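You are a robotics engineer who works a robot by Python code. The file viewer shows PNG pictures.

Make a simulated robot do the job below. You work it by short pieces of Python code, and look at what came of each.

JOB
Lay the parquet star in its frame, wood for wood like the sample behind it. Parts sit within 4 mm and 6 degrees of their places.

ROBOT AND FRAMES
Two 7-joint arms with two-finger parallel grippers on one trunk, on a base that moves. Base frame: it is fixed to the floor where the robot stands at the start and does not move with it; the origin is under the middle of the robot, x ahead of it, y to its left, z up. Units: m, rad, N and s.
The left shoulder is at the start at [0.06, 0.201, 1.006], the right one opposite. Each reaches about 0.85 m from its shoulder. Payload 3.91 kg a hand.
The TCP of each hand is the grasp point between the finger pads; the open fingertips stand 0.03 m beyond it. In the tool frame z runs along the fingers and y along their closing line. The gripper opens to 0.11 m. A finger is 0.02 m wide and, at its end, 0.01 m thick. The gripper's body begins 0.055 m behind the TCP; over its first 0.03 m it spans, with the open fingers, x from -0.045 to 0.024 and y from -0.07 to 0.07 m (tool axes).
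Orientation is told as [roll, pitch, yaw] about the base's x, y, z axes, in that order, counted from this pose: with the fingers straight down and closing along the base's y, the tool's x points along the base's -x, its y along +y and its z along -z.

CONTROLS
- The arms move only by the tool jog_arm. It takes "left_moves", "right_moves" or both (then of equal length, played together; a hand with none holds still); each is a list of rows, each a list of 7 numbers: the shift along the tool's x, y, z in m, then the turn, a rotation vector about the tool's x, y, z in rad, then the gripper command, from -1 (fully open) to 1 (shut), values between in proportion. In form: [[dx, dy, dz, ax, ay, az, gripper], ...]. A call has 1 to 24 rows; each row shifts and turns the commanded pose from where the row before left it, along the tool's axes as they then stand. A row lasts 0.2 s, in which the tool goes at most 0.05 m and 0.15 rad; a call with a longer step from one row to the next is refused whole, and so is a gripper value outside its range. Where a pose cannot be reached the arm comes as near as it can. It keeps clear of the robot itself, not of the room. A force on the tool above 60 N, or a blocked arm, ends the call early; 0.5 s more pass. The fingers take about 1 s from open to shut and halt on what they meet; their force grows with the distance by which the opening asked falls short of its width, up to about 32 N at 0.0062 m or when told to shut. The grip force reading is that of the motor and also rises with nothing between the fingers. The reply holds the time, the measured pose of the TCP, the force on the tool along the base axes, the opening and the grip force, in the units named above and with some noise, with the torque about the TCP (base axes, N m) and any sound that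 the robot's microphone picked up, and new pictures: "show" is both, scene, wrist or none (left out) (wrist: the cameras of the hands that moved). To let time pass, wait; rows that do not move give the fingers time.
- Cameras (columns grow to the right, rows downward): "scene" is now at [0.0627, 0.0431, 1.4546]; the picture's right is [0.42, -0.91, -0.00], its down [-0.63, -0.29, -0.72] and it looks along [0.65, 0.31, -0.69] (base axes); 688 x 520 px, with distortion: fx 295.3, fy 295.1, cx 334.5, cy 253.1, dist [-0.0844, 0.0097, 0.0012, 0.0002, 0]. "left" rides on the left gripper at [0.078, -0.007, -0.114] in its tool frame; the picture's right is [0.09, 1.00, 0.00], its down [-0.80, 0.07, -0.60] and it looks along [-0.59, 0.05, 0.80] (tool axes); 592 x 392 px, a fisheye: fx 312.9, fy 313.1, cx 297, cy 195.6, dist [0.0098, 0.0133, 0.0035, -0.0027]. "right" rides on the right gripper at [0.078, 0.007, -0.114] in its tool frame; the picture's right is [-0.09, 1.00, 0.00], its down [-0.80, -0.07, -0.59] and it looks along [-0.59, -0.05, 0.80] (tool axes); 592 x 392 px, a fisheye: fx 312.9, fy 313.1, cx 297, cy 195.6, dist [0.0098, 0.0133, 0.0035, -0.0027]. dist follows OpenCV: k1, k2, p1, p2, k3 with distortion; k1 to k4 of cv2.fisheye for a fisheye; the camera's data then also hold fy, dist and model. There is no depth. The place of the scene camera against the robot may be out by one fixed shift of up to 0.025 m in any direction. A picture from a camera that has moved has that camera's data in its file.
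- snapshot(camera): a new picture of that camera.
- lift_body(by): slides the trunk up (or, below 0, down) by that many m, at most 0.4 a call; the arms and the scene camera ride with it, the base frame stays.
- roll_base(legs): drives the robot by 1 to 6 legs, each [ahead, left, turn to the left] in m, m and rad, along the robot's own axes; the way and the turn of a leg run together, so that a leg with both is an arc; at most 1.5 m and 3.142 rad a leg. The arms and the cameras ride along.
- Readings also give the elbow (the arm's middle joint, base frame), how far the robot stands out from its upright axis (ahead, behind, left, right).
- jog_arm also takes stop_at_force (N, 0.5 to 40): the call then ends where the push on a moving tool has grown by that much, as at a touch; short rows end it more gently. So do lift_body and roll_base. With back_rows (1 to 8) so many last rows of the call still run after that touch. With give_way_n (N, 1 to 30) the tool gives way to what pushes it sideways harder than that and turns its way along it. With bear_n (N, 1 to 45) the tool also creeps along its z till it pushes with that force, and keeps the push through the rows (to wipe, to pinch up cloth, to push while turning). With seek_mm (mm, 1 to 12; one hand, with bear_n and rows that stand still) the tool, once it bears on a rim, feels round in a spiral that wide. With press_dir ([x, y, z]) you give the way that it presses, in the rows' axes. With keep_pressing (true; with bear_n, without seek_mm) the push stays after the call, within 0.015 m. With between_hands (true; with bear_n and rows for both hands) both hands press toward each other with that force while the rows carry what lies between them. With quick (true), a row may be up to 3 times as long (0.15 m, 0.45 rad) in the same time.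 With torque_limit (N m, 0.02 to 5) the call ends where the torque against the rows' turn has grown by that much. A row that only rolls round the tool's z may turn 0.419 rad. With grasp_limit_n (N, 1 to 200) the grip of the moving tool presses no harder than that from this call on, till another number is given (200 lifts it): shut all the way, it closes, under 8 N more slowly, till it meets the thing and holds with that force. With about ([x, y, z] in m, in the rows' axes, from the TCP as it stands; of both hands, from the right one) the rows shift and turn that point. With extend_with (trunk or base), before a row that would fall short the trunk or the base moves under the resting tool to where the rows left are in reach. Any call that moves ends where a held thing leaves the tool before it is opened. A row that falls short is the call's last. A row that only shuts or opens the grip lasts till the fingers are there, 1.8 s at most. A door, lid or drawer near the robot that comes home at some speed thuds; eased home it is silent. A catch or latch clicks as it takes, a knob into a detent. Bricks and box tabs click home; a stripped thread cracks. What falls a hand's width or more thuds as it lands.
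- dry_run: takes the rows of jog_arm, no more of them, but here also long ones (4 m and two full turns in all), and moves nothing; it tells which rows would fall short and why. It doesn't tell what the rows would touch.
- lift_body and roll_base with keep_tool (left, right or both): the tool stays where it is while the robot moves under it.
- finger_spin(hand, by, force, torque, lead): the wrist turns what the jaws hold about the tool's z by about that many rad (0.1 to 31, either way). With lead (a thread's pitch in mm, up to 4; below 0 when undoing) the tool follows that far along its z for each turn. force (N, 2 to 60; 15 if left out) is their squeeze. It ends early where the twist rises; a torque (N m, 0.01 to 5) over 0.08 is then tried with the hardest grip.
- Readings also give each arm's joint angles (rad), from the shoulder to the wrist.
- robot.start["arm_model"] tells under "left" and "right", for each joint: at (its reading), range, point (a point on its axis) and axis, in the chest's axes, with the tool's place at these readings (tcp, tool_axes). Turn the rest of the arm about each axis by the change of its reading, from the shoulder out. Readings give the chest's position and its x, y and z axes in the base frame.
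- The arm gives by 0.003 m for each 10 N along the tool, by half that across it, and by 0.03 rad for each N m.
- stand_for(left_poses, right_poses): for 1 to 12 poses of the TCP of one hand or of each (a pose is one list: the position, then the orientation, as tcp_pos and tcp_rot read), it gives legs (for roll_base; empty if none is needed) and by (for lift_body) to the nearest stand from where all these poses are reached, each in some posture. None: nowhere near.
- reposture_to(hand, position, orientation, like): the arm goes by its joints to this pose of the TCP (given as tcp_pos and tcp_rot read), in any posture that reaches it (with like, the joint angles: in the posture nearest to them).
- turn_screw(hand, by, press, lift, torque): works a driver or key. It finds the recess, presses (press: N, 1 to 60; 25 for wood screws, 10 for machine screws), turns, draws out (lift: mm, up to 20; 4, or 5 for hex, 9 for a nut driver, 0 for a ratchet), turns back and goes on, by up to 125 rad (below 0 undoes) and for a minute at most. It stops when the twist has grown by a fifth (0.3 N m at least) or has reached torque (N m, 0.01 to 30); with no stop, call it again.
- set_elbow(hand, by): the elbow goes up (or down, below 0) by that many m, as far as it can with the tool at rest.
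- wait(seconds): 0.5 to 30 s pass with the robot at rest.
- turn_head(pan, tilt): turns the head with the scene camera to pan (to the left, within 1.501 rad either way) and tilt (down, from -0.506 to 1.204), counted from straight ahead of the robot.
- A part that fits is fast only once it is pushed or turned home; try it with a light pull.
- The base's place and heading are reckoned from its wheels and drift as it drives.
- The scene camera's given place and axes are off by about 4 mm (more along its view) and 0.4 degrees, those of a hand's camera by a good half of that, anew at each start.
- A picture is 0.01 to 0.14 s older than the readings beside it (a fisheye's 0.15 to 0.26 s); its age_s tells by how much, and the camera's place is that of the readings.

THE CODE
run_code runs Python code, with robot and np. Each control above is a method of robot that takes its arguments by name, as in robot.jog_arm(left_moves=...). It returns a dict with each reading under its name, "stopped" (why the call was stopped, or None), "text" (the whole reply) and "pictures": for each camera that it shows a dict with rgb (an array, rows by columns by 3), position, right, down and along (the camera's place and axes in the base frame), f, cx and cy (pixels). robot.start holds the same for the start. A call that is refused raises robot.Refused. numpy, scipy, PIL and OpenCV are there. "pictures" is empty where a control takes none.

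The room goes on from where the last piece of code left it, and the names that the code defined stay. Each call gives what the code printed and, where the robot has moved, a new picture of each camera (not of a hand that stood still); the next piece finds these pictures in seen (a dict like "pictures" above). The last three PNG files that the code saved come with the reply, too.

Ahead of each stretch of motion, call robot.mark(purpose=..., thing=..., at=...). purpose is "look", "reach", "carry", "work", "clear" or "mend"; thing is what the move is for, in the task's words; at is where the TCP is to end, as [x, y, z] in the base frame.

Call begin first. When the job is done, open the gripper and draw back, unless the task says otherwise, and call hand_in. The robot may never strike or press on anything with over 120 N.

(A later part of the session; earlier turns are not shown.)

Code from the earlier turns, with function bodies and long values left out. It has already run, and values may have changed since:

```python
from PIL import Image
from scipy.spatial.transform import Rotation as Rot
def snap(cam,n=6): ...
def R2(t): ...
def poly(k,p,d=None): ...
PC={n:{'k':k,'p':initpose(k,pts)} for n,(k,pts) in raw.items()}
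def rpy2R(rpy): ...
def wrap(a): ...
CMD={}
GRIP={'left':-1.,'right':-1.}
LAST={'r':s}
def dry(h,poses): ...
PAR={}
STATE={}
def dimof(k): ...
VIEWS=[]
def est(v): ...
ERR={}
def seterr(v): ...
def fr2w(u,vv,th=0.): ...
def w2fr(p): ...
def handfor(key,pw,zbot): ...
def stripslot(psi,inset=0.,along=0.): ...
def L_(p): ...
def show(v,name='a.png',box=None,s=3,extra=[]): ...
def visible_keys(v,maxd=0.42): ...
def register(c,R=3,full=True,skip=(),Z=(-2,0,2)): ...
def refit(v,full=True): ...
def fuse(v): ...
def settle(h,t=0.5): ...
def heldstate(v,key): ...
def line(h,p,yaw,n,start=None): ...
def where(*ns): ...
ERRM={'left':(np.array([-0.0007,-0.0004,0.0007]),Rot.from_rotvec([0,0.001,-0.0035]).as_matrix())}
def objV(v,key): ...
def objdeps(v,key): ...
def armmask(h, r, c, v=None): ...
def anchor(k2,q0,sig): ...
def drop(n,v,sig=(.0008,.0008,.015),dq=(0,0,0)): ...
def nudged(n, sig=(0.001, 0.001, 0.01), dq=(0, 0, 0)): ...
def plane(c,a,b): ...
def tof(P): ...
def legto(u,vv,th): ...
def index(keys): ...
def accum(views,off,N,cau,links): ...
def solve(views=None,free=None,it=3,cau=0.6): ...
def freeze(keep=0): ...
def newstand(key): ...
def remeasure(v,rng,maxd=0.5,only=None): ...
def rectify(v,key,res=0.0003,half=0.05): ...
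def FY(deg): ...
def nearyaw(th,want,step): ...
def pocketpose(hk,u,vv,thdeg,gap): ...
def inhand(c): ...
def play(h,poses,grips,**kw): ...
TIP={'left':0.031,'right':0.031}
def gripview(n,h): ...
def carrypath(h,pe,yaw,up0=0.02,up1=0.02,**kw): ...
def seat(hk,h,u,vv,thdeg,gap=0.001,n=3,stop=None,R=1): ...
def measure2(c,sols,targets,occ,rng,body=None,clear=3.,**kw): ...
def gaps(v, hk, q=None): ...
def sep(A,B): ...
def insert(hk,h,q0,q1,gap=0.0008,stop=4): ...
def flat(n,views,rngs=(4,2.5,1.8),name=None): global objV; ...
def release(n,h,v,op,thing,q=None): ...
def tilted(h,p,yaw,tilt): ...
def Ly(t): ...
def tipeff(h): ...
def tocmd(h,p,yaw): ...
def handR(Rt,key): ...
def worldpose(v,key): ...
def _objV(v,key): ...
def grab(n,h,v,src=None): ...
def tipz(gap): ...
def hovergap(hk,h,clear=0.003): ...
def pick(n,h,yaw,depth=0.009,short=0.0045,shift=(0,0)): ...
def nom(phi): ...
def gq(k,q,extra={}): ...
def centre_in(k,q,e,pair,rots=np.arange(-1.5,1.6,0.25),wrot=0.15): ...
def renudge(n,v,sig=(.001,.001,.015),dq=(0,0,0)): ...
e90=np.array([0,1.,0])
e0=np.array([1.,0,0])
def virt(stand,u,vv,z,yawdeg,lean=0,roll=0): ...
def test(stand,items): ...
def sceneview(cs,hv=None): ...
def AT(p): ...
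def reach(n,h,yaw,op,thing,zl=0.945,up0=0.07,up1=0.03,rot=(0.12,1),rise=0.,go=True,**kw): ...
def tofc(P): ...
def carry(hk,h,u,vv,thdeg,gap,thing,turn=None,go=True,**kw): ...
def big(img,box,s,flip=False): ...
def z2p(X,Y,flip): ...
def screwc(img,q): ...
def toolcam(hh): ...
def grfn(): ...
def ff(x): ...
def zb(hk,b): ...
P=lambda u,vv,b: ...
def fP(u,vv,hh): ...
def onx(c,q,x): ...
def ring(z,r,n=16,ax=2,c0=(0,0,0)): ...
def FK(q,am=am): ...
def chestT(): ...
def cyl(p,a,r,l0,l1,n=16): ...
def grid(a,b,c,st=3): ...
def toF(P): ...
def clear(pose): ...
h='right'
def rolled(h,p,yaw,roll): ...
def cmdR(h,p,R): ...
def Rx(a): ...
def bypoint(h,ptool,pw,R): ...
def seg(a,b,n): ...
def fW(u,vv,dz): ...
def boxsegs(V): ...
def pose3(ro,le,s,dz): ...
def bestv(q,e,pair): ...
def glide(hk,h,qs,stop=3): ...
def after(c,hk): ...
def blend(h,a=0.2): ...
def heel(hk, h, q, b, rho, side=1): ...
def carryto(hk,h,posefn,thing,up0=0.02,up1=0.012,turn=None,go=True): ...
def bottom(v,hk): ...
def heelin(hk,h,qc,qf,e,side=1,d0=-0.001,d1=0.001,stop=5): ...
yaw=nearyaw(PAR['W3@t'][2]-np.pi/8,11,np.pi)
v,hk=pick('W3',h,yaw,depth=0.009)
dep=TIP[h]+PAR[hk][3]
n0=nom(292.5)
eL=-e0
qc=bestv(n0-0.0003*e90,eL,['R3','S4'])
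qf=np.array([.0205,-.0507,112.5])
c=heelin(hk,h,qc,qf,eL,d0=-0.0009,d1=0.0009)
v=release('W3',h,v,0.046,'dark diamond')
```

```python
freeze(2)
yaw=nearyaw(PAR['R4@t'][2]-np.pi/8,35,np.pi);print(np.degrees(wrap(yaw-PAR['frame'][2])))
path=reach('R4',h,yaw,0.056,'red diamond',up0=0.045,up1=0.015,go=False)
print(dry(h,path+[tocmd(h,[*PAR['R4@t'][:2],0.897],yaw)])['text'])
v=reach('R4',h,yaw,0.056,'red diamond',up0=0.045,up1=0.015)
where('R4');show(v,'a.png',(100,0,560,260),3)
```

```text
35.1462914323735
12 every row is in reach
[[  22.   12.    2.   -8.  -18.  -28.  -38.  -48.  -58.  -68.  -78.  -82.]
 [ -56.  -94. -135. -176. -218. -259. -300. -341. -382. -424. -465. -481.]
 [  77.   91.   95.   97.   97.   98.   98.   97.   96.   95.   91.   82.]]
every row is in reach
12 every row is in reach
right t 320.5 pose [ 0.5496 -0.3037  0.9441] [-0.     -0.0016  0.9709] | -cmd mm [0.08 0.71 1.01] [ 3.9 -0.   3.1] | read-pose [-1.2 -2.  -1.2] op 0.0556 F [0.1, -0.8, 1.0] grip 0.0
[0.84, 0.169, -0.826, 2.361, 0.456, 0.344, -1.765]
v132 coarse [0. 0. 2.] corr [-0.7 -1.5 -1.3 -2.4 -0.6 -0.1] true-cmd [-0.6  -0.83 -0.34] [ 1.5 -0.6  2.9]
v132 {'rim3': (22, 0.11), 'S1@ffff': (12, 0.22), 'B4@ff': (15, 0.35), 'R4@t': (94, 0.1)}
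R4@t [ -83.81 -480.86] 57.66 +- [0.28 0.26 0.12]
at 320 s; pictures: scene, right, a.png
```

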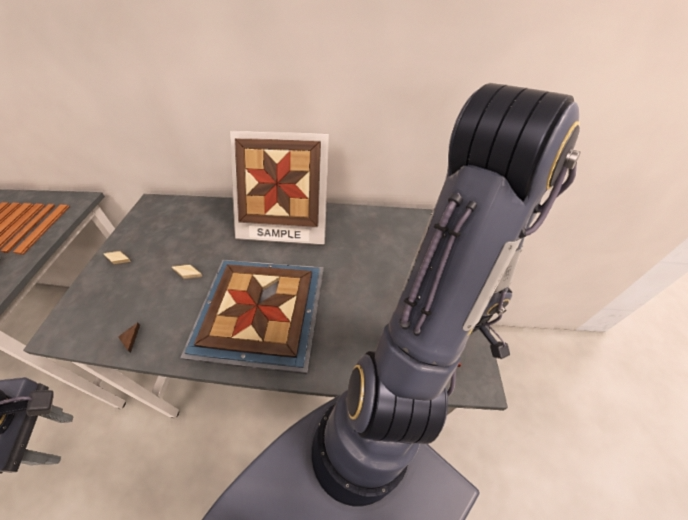

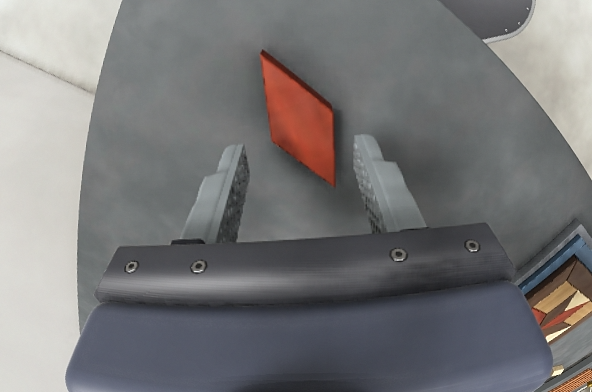

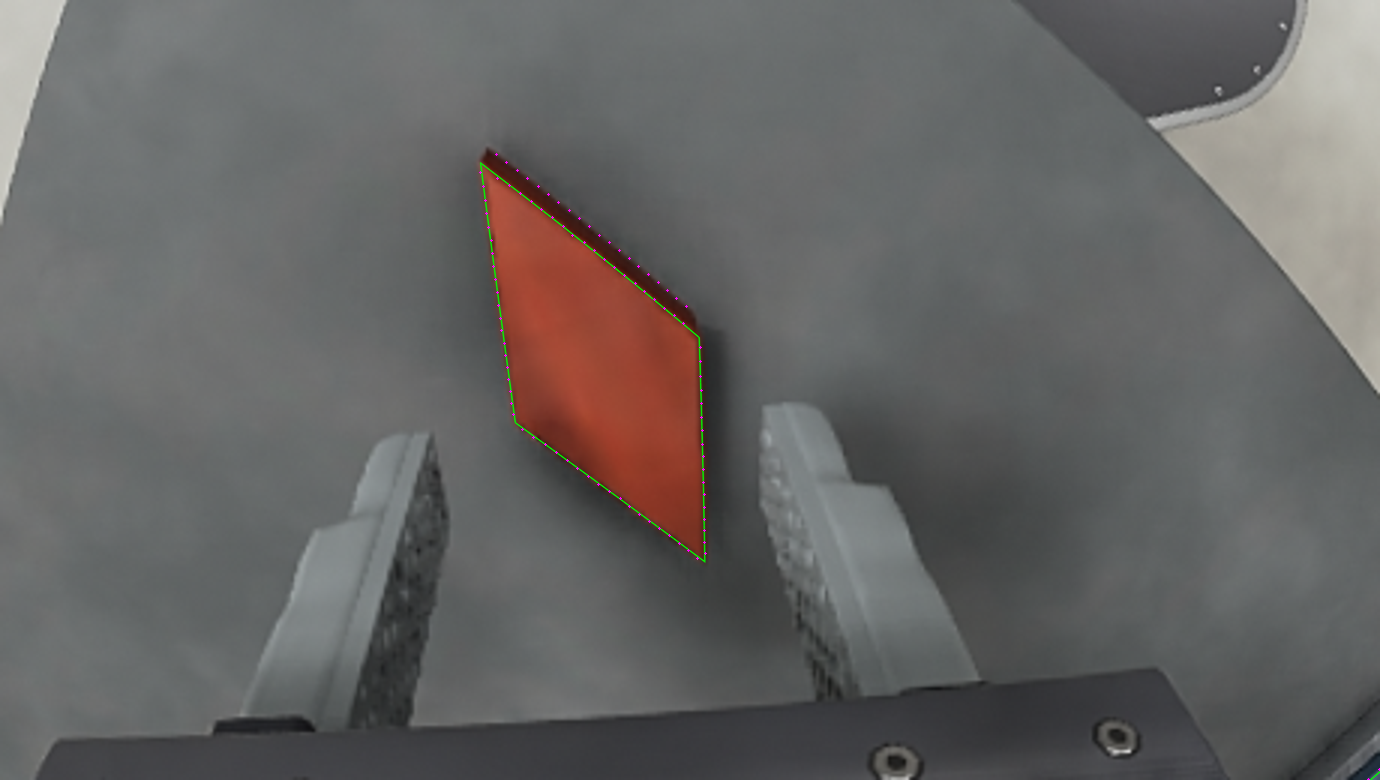

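```python
blend(h,0.15)
yaw=nearyaw(PAR['R4@t'][2]-np.pi/8,35,np.pi)
v,hk=pick('R4',h,yaw,depth=0.0089)
show(v,'b.png',(150,40,442,240),3)
def engaged(q,frac):
    # the share frac of the underside next to the low edge (the 225-degree side)
    A=poly('D',fr2w(q[0],q[1],np.radians(q[2])),dimof('D'));nl=R2(PAR['frame'][2]+np.radians(q[2]-22.5))@[0,1];s=(A-A.mean(0))@nl;lim=s.max()-frac*(s.max()-s.min());o=[]
    for i in range(4):
        a,b,sa,sb=A[i],A[(i+1)%4],s[i],s[(i+1)%4]
        if sa>=lim:o.append(a)
        if (sa>=lim)!=(sb>=lim):o.append(a+(b-a)*(lim-sa)/(sb-sa))
    return np.array(o)
def egaps(q,frac):
    A=engaged(q,frac);o={}
    for m,key in STATE.items():
        if '@f' in key:
            s=sep(A,poly(PC[m]['k'],PAR[key],dimof(PC[m]['k'])))
            if s<0.004:o[m]=round(float(s*1e3),2)
    return o
n0=nom(337.5);n0[2]=157.5
for dth in (0,1,1.5,2,3):
    best=max(((min(egaps(n0+[du/1e3,dv/1e3,dth],0.55).values()),du,dv) for du in (2.5,3,3.5,4) for dv in np.arange(-.6,1.6,.1)),key=lambda t:t[0]-0.02*t[1])
    print(dth,np.round(best,2),egaps(n0+[best[1]/1e3,best[2]/1e3,dth],0.55))
for d in ([0,0,0],[-.0005,0,0.3],[-.0008,-.0001,0.3],[.0003,0,0.3]): print(d,gq('D',n0+d))
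```

```text
right t 322.3 pose [ 0.5495 -0.3041  0.8991] [-7.000e-04  1.600e-03  9.686e-01] | -cmd mm [0.78 0.02 0.71] [0.3 0.1 2.6] | read-pose [-0.2  1.5 -0.5] op 0.0396 F [0.7, -0.4, 2.2] grip 19.0
true-cmd [0.25 0.76 0.12] [0.3 0.5 5.1]
v133 {'rim3': (21, 0.07), 'S1@ffff': (13, 0.19), 'B4@ff': (17, 0.35), 'R4@h': (84, 0.08)}
R4@h x,y mm [-1.04 -0.17] deg 22.87 depth 8.81 tilt [ 0.3 -1.4]
0 [ 1.32  2.5  -0.2 ] {'R1': 3.58, 'W3': 1.57, 'W4': 1.37, 'S4': 1.32, 'R2': 2.48}
1 [1.73 3.5  0.3 ] {'W3': 1.79, 'W4': 1.73, 'S4': 1.73, 'R2': 2.61}
1.5 [1.76 4.   0.4 ] {'W3': 1.8, 'W4': 1.85, 'S4': 1.76, 'R2': 2.63}
2 [1.61 4.   0.8 ] {'W3': 1.67, 'W4': 1.61, 'S4': 2.09, 'R2': 2.71}
3 [1.26 4.   1.4 ] {'W3': 1.26, 'W4': 1.31, 'S4': 2.56, 'R2': 3.06}
[0, 0, 0] {'R1': 2.3, 'W1': 1.92, 'T3': 1.69, 'W2': 2.71, 'W3': -0.06, 'W4': 1.13, 'S4': 1.48, 'B3': 2.17, 'R3': 1.71, 'R2': 1.63}
[-0.0005, 0, 0.3] {'R1': 2.55, 'W1': 2.18, 'T3': 1.79, 'W2': 2.14, 'W3': -0.66, 'W4': 1.38, 'S4': 1.54, 'B3': 2.57, 'R3': 1.11, 'R2': 1.88}
[-0.0008, -0.0001, 0.3] {'R1': 2.65, 'W1': 2.28, 'T3': 2.07, 'W2': 2.0, 'W3': -0.94, 'W4': 1.48, 'S4': 1.44, 'B3': 2.87, 'R3': 0.81, 'R2': 1.98}
[0.0003, 0, 0.3] {'R1': 2.56, 'W1': 2.18, 'T3': 1.23, 'W2': 2.71, 'W3': -0.09, 'W4': 1.38, 'S4': 1.54, 'B3': 1.77, 'R3': 1.91, 'R2': 1.89}
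at 322 s; pictures: scene, right, b.png
```

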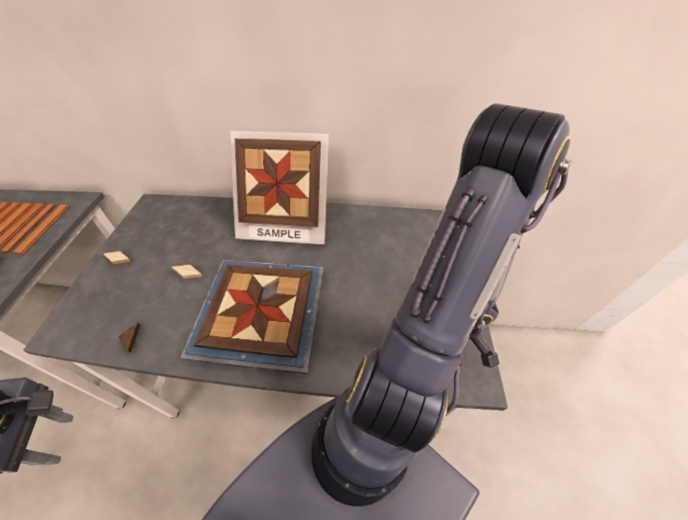

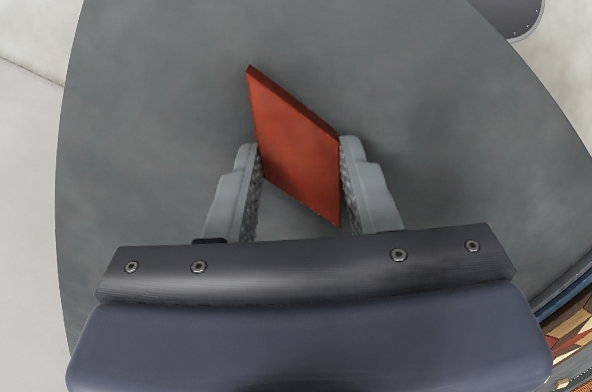

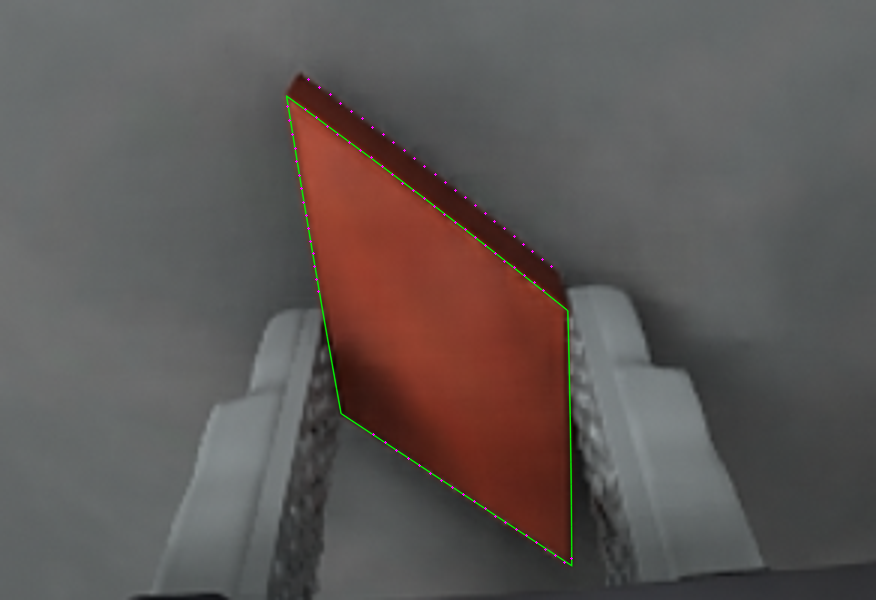

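```python
qe=n0+[.0036,.0003,1.0]
v=carryto(hk,h,lambda:heel(hk,h,qe,0.0035,7),'red diamond',turn=np.radians(100))
where('W3','W4','S4','T3');show(v,'a.png',(60,0,560,260),3)
```

```text
22 every row is in reach [170. 220. 266. 356.]
right t 327.5 pose [0.5125 0.1697 0.9334] [-1.1980e-01 -1.4000e-03  2.7242e+00] | -cmd mm [-2.65 -1.36  4.11] [1.  3.2 2.5] | read-pose [ 0.4 -0.9 -0.6] op 0.0396 F [0.3, 0.7, -1.0] grip 18.8
[0.4, -0.19, -0.17] [-0.206, 0.749, -0.485, 1.782, -0.031, 0.496, -1.606]
v134 coarse [0. 0. 0.] corr [ 0.5 -0.8 -1.1 -0.6 -1.1  1.7] true-cmd [-2.14 -2.18  3.  ] [0.4 2.1 4.3]
v134 {'rim0': (66, 0.1), 'rim1': (13, 0.07), 'rim2': (17, 0.11), 'rim3': (64, 0.22), 'xD2@t': (7, 0.11), 'B1@fff': (10, 0.06), 'B2@f': (20, 0.1), 'T3@ffff': (12, 0.52), 'T4@ffff': (21, 0.22), 'W3@f': (24, 1.1), 'W4@f': (11, 0.3), 'S4@f': (23, 0.33), 'B3@f': (66, 0.05), 'B4@ff': (73, 0.07), 'R3@ff': (3, 0.15), 'R4@h': (79, 0.25), 'S2@f': (1, 0.11), 'scr0': (12, 0.13), 'scr3': (12, 0.15)}
underside: centre [ 51.65 -21.78] deg 158.65 corner heights over tops [4.4 4.4 9.1 9.1] {'R1': 4.6, 'W1': 4.25, 'T3': 0.18, 'W3': -0.39, 'W4': 3.39, 'S4': 0.24, 'B3': -0.32, 'R3': 3.92, 'R2': 3.97}
W3@f [ 21.24 -49.14] 112.25 +- [0.33 0.24 0.21]
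W4@f [49.39 21.74] 23.77 +- [0.27 0.23 0.19]
S4@f [ 70.61 -70.7 ] 0.1 +- [0.16 0.16 0.08]
T3@ffff [79.43  0.33] 90.02 +- [0.19 0.2  0.2 ]
at 328 s; pictures: scene, right, a.png
```

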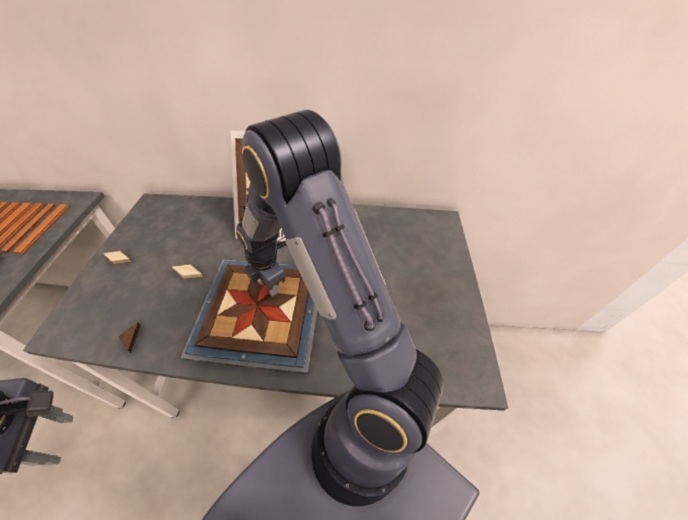

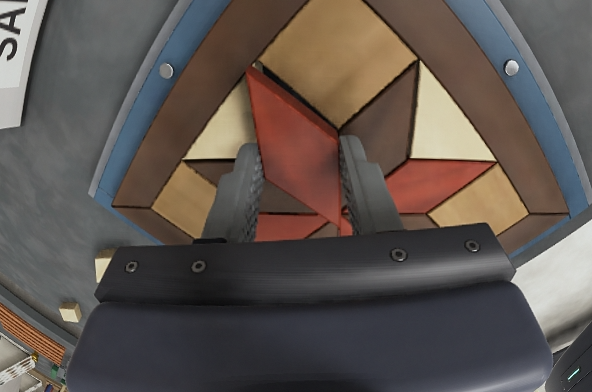

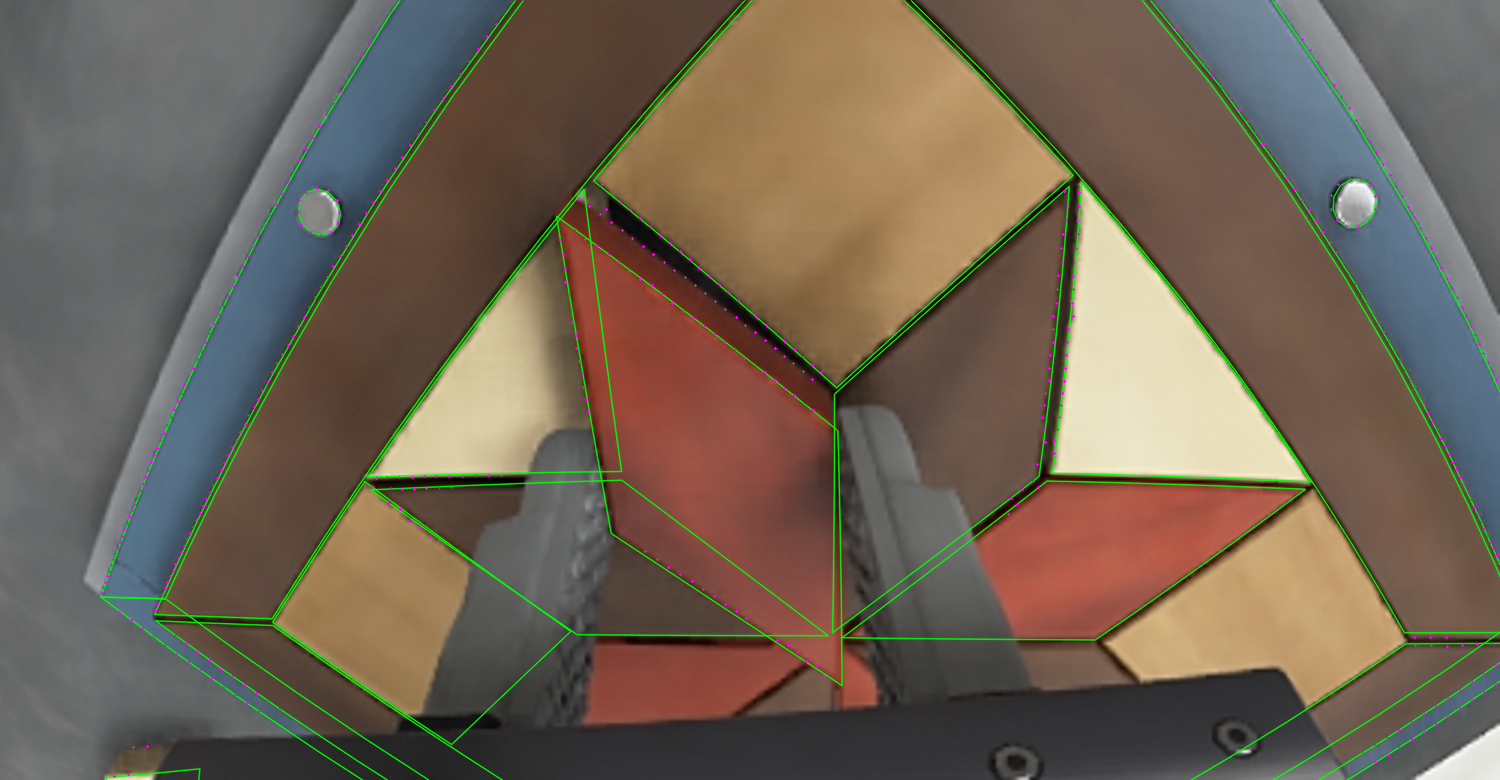

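```python
qe=n0+[.0036,.0003,1.0];q1=n0+[-.0005,-.0001,0];qf=n0+[.0003,-.0001,0]
print(egaps(qe,0.55),gq('D',q1),gq('D',qf))
bf=-(hovergap(hk,h,0)-0.0008)
S=[(qe,.0028,7),(qe,.0012,7),(qe,-.0022,7),(qe,-.0025,7),(q1,-.0026,6.8),(q1,-.0027,6.4),(q1,-.0035,3),(q1,bf+.0006,0),(qf,bf,0)]
path=[heel(hk,h,q,b,ro) for q,b,ro in S]
r=play(h,path,GRIP[h],stop_at_force=4.5)
if r['stopped']: CMD[h]=(np.array(r[h+'_tcp_pos'])-ERR[h][0],ERR[h][1].T@rpy2R(r[h+'_tcp_rot']))
c=settle(h);f=LAST['r'][h+'_mean force'];print('F u,v,z',np.round(R2(-PAR['frame'][2]+PAR['st2'][5])@f[:2],2),f[2],LAST['r'][h+'_wrist_torque'])
nudged('W3',(.0007,.0007,.01),(-.0004,-.0004,0));nudged('W4',(.0003,.0004,.006))
v=after(c,hk);bottom(v,hk);where('W3','W4');show(v,'a.png',(60,0,560,260),3)
```

```text
{'W3': 1.86, 'W4': 1.7, 'S4': 1.75, 'R2': 2.67} {'R1': 2.39, 'W1': 2.02, 'T3': 2.11, 'W2': 2.3, 'W3': -0.49, 'W4': 1.19, 'S4': 1.4, 'B3': 2.66, 'R3': 1.63, 'R2': 1.75} {'R1': 2.39, 'W1': 2.07, 'T3': 1.54, 'W2': 2.87, 'W3': 0.07, 'W4': 1.19, 'S4': 1.4, 'B3': 1.86, 'R3': 2.43, 'R2': 1.76}
STOPPED: stopped in row 5 (right hand): the force on the tool changed by as much as was asked; the commanded pose now lies on the row's line, as far along as the tool got
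right t 329.5 pose [0.513  0.1727 0.9248] [-1.2350e-01  4.0000e-04  2.7163e+00] | -cmd mm [-1.99 -1.09  3.31] [-0.2  1.9  2.6] | read-pose [-0.1 -1.  -0.5] op 0.0396 F [-0.5, -1.4, 0.4] grip 18.3
F u,v,z [-0.66 -0.12] 0.67 [-0.08, -0.02, -0.01]
v135 coarse [ 1. -1.  1.] corr [ 0.1 -1.8 -0.  -0.1 -0.4  2.2] true-cmd [-1.85 -2.88  3.3 ] [-0.3  1.5  4.8]
v135 {'rim0': (68, 0.19), 'rim1': (12, 0.06), 'rim2': (16, 0.1), 'rim3': (54, 0.16), 'xD2@t': (5, 0.18), 'B1@fff': (8, 0.04), 'B2@f': (21, 0.06), 'T3@ffff': (8, 0.07), 'T4@ffff': (22, 0.2), 'W3@ff': (25, 0.57), 'W4@ff': (11, 0.76), 'S4@f': (17, 0.26), 'B3@f': (68, 0.05), 'B4@ff': (79, 0.11), 'R3@ff': (4, 0.81), 'R4@h': (72, 0.2), 'S2@f': (1, 0.54), 'scr0': (12, 0.19), 'scr3': (12, 0.13)}
held in frame: u,v mm [ 51.37 -21.25] deg 158.24 bottom over floor 14.41 tilt mrad [-86.  -87.4]
tips over tops 5.49 {'R1': 3.76, 'W1': 3.37, 'T3': 0.31, 'W2': 4.56, 'W3': -0.13, 'W4': 2.5, 'S4': 0.75, 'B3': 0.04, 'R3': 3.9, 'R2': 3.05}
underside: centre [ 52.68 -19.92] deg 158.24 corner heights over tops [-3.3 -3.2  1.7  1.7] {'R1': 3.82, 'W1': 4.75, 'T3': -1.55, 'W2': 4.73, 'W3': 1.77, 'W4': 1.22, 'S4': 2.18, 'B3': -1.22, 'R2': 2.83}
W3@ff [ 21.21 -48.59] 112.41 +- [0.3  0.38 0.47]
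W4@ff [49.52 21.9 ] 23.93 +- [0.32 0.32 0.33]
at 330 s; pictures: scene, right, a.png
```

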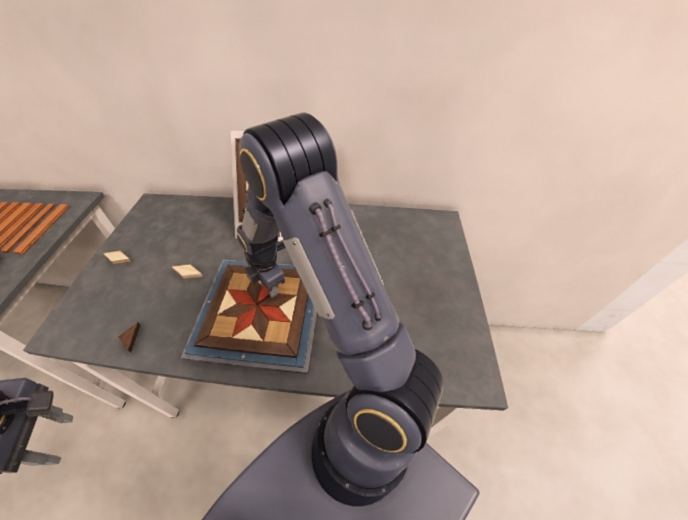

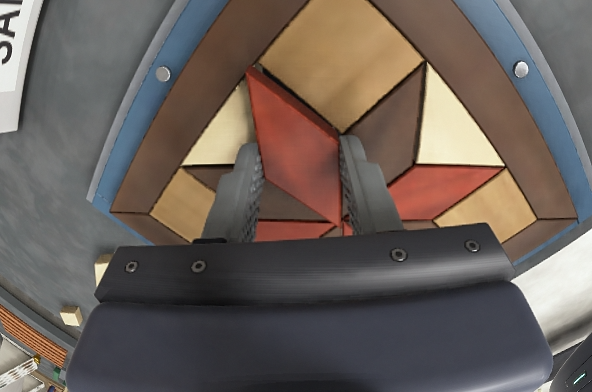

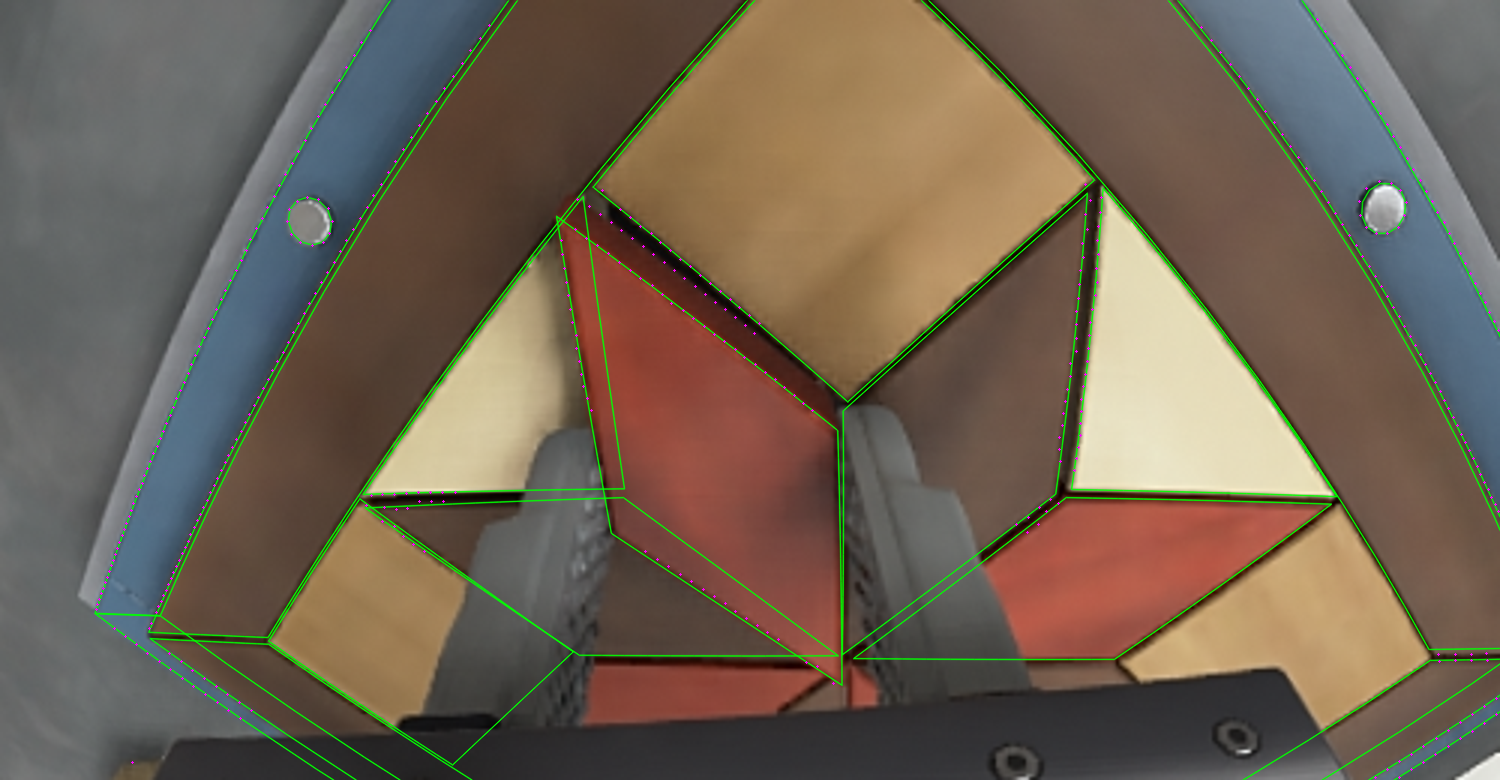

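```python
print(LAST['jog']['text'][:900])
rw=robot.wait(seconds=1.5);LAST['r']=rw;f=rw[h+'_mean force'];print('F u,v,z',np.round(R2(-PAR['frame'][2]+PAR['st2'][5])@f[:2],2),f[2],rw[h+'_wrist_torque'])
c=snap('right',8);g=lambda a:np.clip((a/255.)**0.7*255,0,255)
v134=[w for w in VIEWS if w['id']=='v134'][0]
Image.fromarray(np.hstack([big(g(v134['rgb']),(220,50,440,245),4),big(g(c['rgb']),(220,50,440,245),4)])).save('a.png')
```

```text
time_s: 329.0
left_tcp_pos: [0.034, 0.2319, 1.0816]
left_tcp_rot: [-0.004, 0.006, 2.18]
left_ft_force: [0.0, -0.1, 0.1]
left_wrist_torque: [-0.01, 0.01, -0.01]
left_opening: 0.0498
left_gripper_force: 0.1
left_joint angles: [-1.005, 0.485, -1.121, 1.946, 0.112, 0.949, 0.806]
left_elbow: [-0.0194, -0.0187, 1.4705]
right_tcp_pos: [0.5129, 0.1716, 0.9245]
right_tcp_rot: [-0.124, 0.0, 2.718]
right_ft_force: [-1.2, -0.9, 0.5]
right_wrist_torque: [0.01, -0.02, 0.01]
right_opening: 0.0396
right_gripper_force: 18.9
right_joint angles: [-0.197, 0.768, -0.48, 1.778, -0.028, 0.475, -1.6]
right_elbow: [0.4234, -0.0145, 1.3879]
right joints allow a turn about the tool's z of: [5.585, -2.094]
trunk travel left (down, up): [-0.587, 0.003]
robot x, y, heading: [0.1084, -0.2131, 1.248]
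stands out: [0.543, 0.287, 0.297, 0.367]
chest position: [0.1062, -0.2091, 1.1413]
chest axes: [[0.3168, 0.9485, -0.0018
F u,v,z [-0.94 -0.62] 0.57 [-0.05, -0.04, -0.06]
at 331 s; pictures: scene, a.png
```

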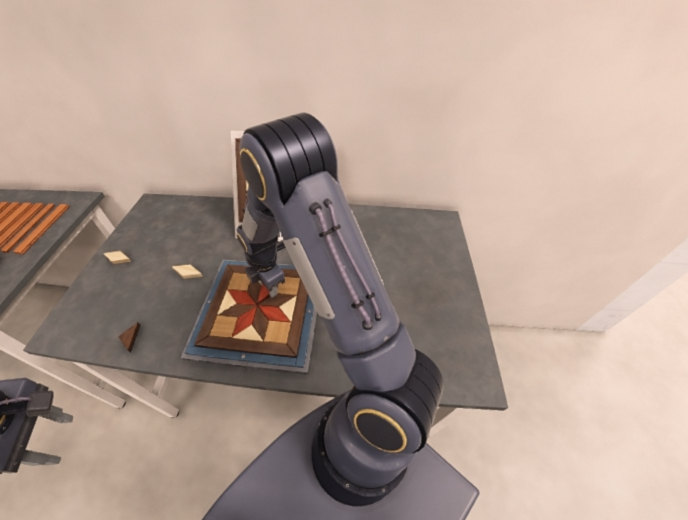

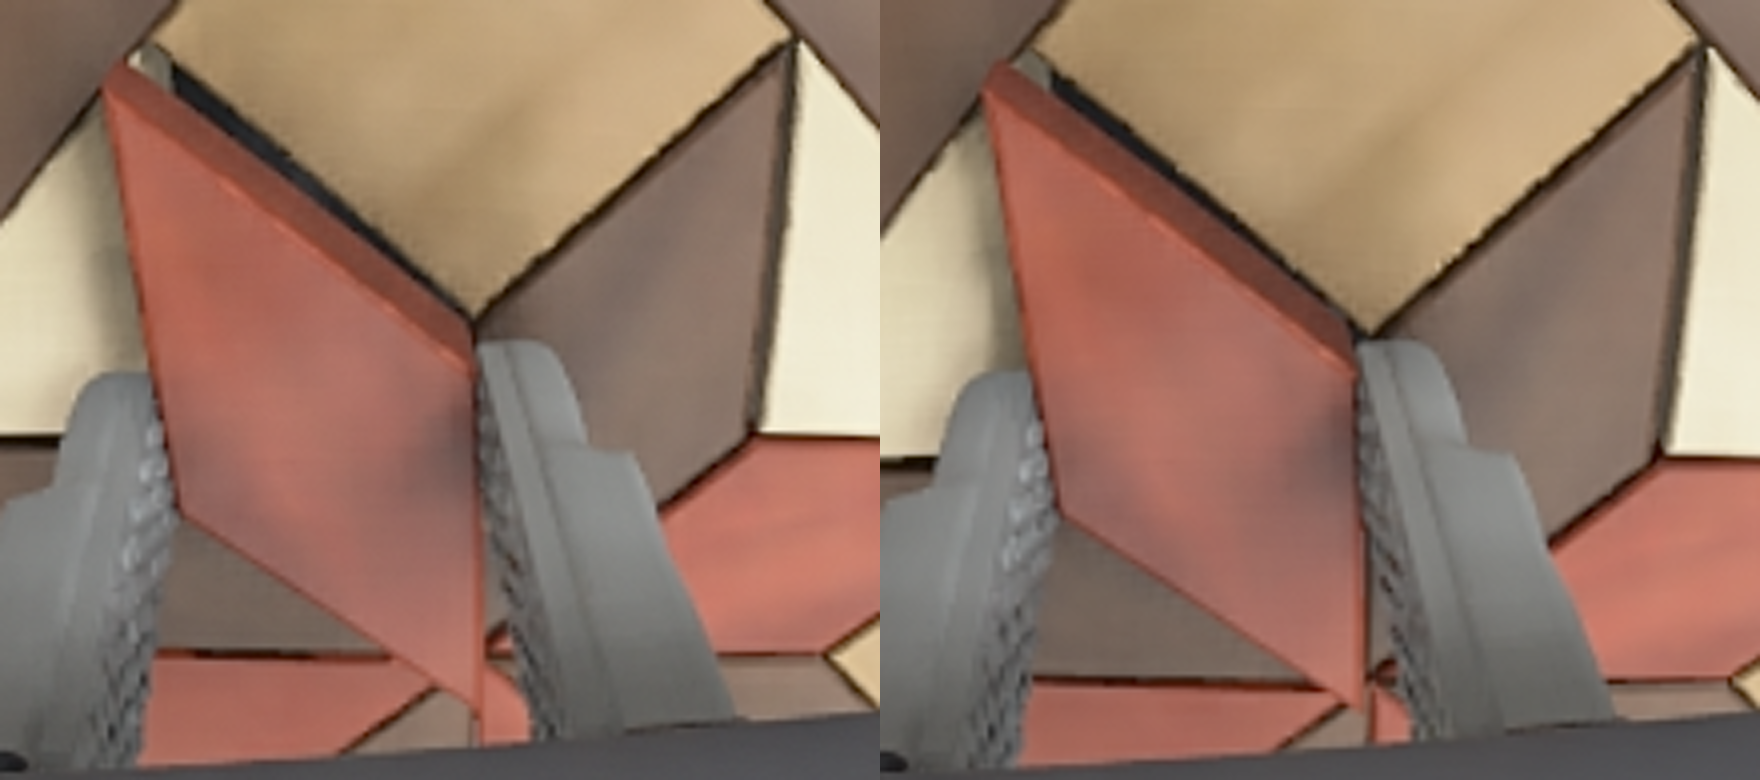

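```python
Fs=[];Ts=[]
for i in range(30):
    s=robot.snapshot(camera='right')
    if h+'_wrist_torque' not in s: print(s.keys());break
    Fs.append(s[h+'_ft_force']);Ts.append(s[h+'_wrist_torque'])
if Fs:
    Rf=Rot.from_euler('z',-PAR['frame'][2]+PAR['st2'][5]).as_matrix();F=Rf@np.mean(Fs,0);T=Rf@np.mean(Ts,0);print(F,T,np.std(Fs,0),np.std(Ts,0),s['time_s'])
    Fc=F+[0,0,0.25]
    for name,rr in (('outer tip',(48,-20,-37)),('inner tip',(-48,20,-37)),('low corner',(-8,-20,-39)),('high corner',(8,20,-35)),('low finger',(-17,-17,-33)),('mid T3',(28,0,-35))): print(name,np.round(np.cross(np.array(rr)/1e3,Fc),3))
```

```text
dict_keys(['stopped', 'text', 'taken', 'pictures'])
at 331 s; pictures: none, as the robot has not moved
```

```python
q0=np.array([.0523,-.0202,158.0])
S=[(q0,-.0023,7),(q1,-.0023,7),(q1,-.0024,6.6),(q1,-.0032,3),(q1,bf+.0012,0),(qf,bf+.0004,0)]
path=[heel(hk,h,q,b,ro) for q,b,ro in S]
r=play(h,path,GRIP[h],stop_at_force=4.5)
if r['stopped']: CMD[h]=(np.array(r[h+'_tcp_pos'])-ERR[h][0],ERR[h][1].T@rpy2R(r[h+'_tcp_rot']))
c=settle(h);f=LAST['r'][h+'_mean force'];print('F u,v,z',np.round(R2(-PAR['frame'][2]+PAR['st2'][5])@f[:2],2),f[2],LAST['r'][h+'_wrist_torque'])
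nudged('W3',(.0007,.0007,.01),(-.0004,-.0004,0))
v=after(c,hk);bottom(v,hk);where('W3','W4');show(v,'a.png',(60,0,560,260),3)
```

```text
right t 333.1 pose [0.5146 0.1735 0.9199] [-0.0038 -0.0053  2.7036] | -cmd mm [ 0.07 -2.89  2.71] [5.5 4.5 5.3] | read-pose [-1.2  0.5  0.2] op 0.0396 F [0.1, 0.2, -0.1] grip 18.8
F u,v,z [ 0.09 -0.12] 0.0 [-0.02, 0.01, 0.04]
v136 coarse [ 0.  0. -1.] corr [-1.1  0.2 -0.2  0.2 -1.3  0.8] true-cmd [-1.07 -2.66  2.54] [5.7 3.2 6.1]
v136 {'rim0': (73, 0.14), 'rim1': (7, 0.02), 'rim2': (18, 0.06), 'rim3': (67, 0.15), 'xD2@t': (8, 0.12), 'B1@fff': (3, 0.09), 'B2@f': (20, 0.09), 'T3@ffff': (9, 0.6), 'T4@ffff': (25, 0.25), 'W3@fff': (21, 0.13), 'W4@ff': (13, 0.52), 'S4@f': (26, 0.73), 'B3@f': (73, 0.08), 'B4@ff': (78, 0.04), 'R4@h': (57, 0.57), 'S2@f': (1, 0.2), 'scr0': (12, 0.18), 'scr3': (12, 0.09)}
held in frame: u,v mm [ 50.64 -20.54] deg 157.62 bottom over floor 9.08 tilt mrad [ 0.9 -6. ]
tips over tops 0.45 {'R1': 2.52, 'W1': 2.87, 'T3': 0.82, 'W2': 3.42, 'W3': 1.07, 'W4': 1.4, 'S4': 1.57, 'B3': 0.98, 'R3': 3.42, 'R2': 1.81}
underside: centre [ 50.62 -20.45] deg 157.62 corner heights over tops [-6.1 -6.3 -6.4 -6.1] {'R1': 2.45, 'W1': 2.86, 'T3': 0.77, 'W2': 3.48, 'W3': 1.12, 'W4': 1.31, 'S4': 1.67, 'B3': 0.99, 'R3': 3.4, 'R2': 1.72}
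W3@fff [ 20.62 -49.13] 112.28 +- [0.73 0.41 0.47]
W4@ff [49.54 22.01] 23.89 +- [0.28 0.29 0.32]
at 333 s; pictures: scene, right, a.png
```

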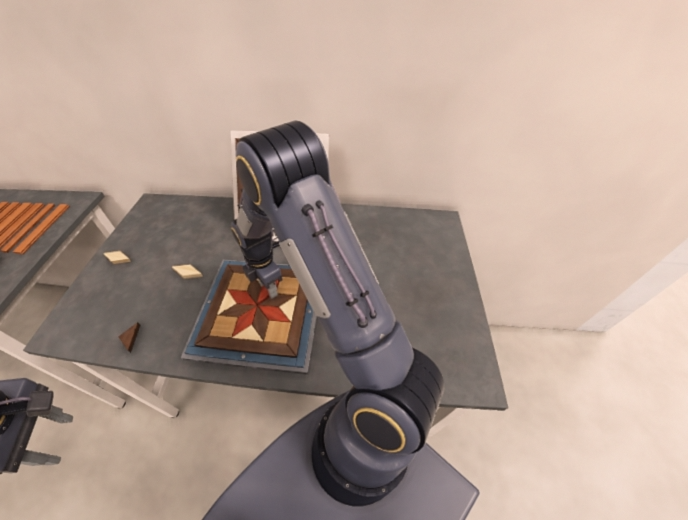

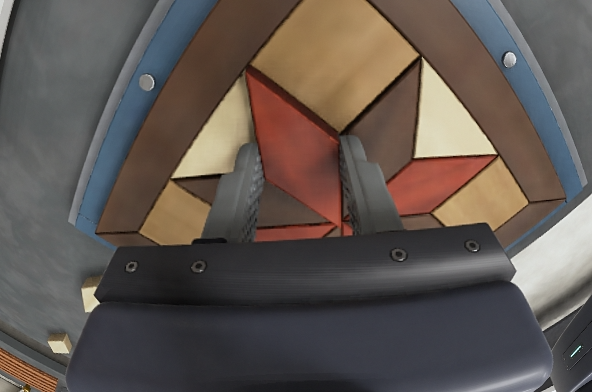

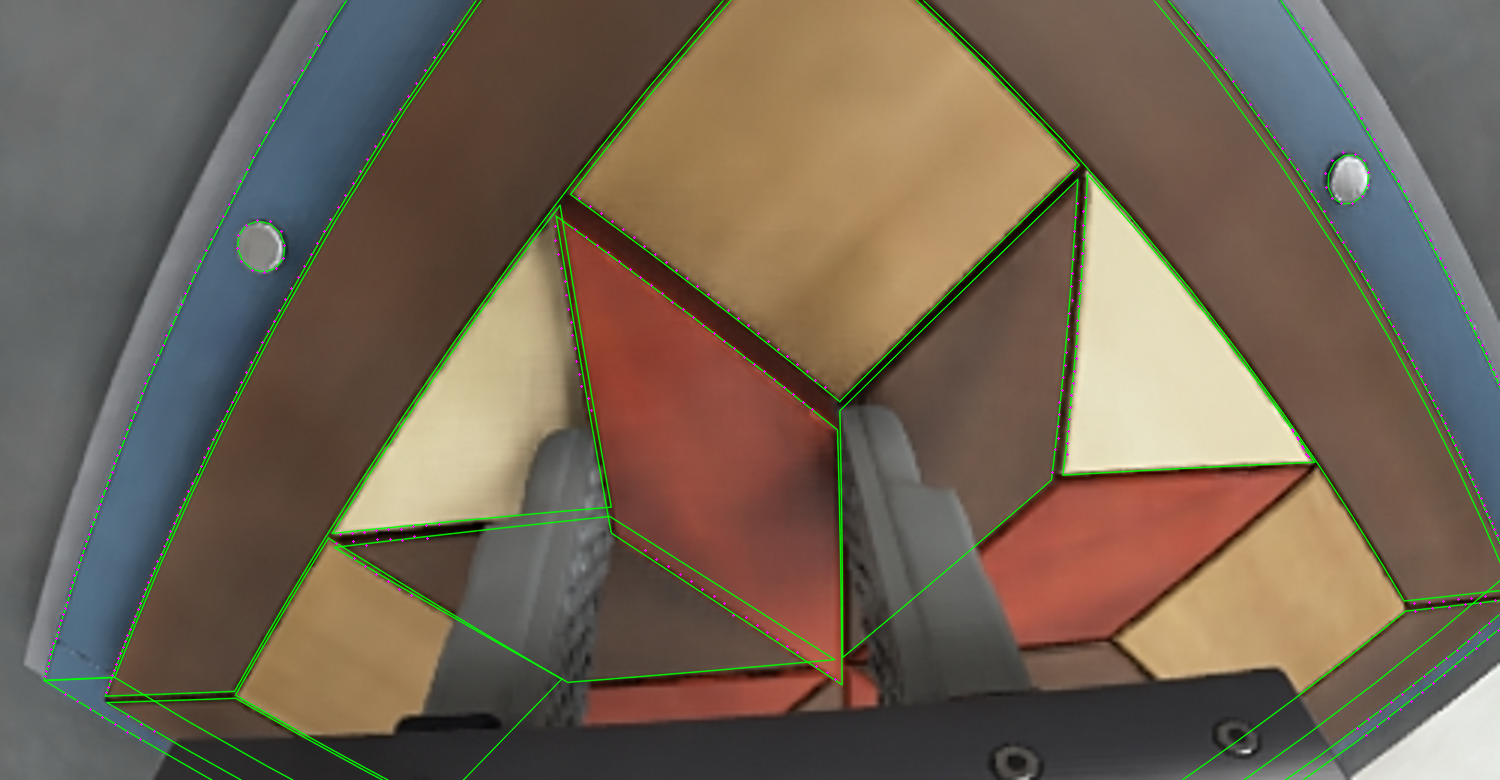

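```python
v=release('R4',h,v,0.046,'red diamond')
show(v,'a.png',(60,0,560,260),3)
Image.fromarray(big(g(v['rgb']),(160,40,440,245),5)).save('b.png')
```

```text
right t 334.2 pose [0.5129 0.1753 0.9207] [-0.0033 -0.0042  2.7022] | -cmd mm [-1.58 -1.1   3.52] [4.7 3.7 3.9] | read-pose [ 0.1 -1.6 -0.1] op 0.0457 F [0.1, 0.2, 0.0] grip 0.0
v137 {'rim0': (73, 0.15), 'rim1': (7, 0.07), 'rim2': (19, 0.05), 'rim3': (67, 0.11), 'xD2@t': (8, 0.16), 'B1@fff': (3, 0.05), 'B2@f': (15, 0.08), 'T3@ffff': (16, 0.47), 'T4@ffff': (22, 0.19), 'W3@fff': (21, 0.17), 'W4@ff': (29, 0.4), 'S4@f': (19, 0.28), 'B3@f': (74, 0.06), 'B4@ff': (69, 0.05), 'R4@f': (41, 0.13), 'S2@f': (1, 0.55), 'scr0': (12, 0.18), 'scr3': (12, 0.11)}
R4@f [ 51.1  -20.66] 158.92 +- [0.28 0.22 0.23]
at 334 s; pictures: scene, right, a.png, b.png
```

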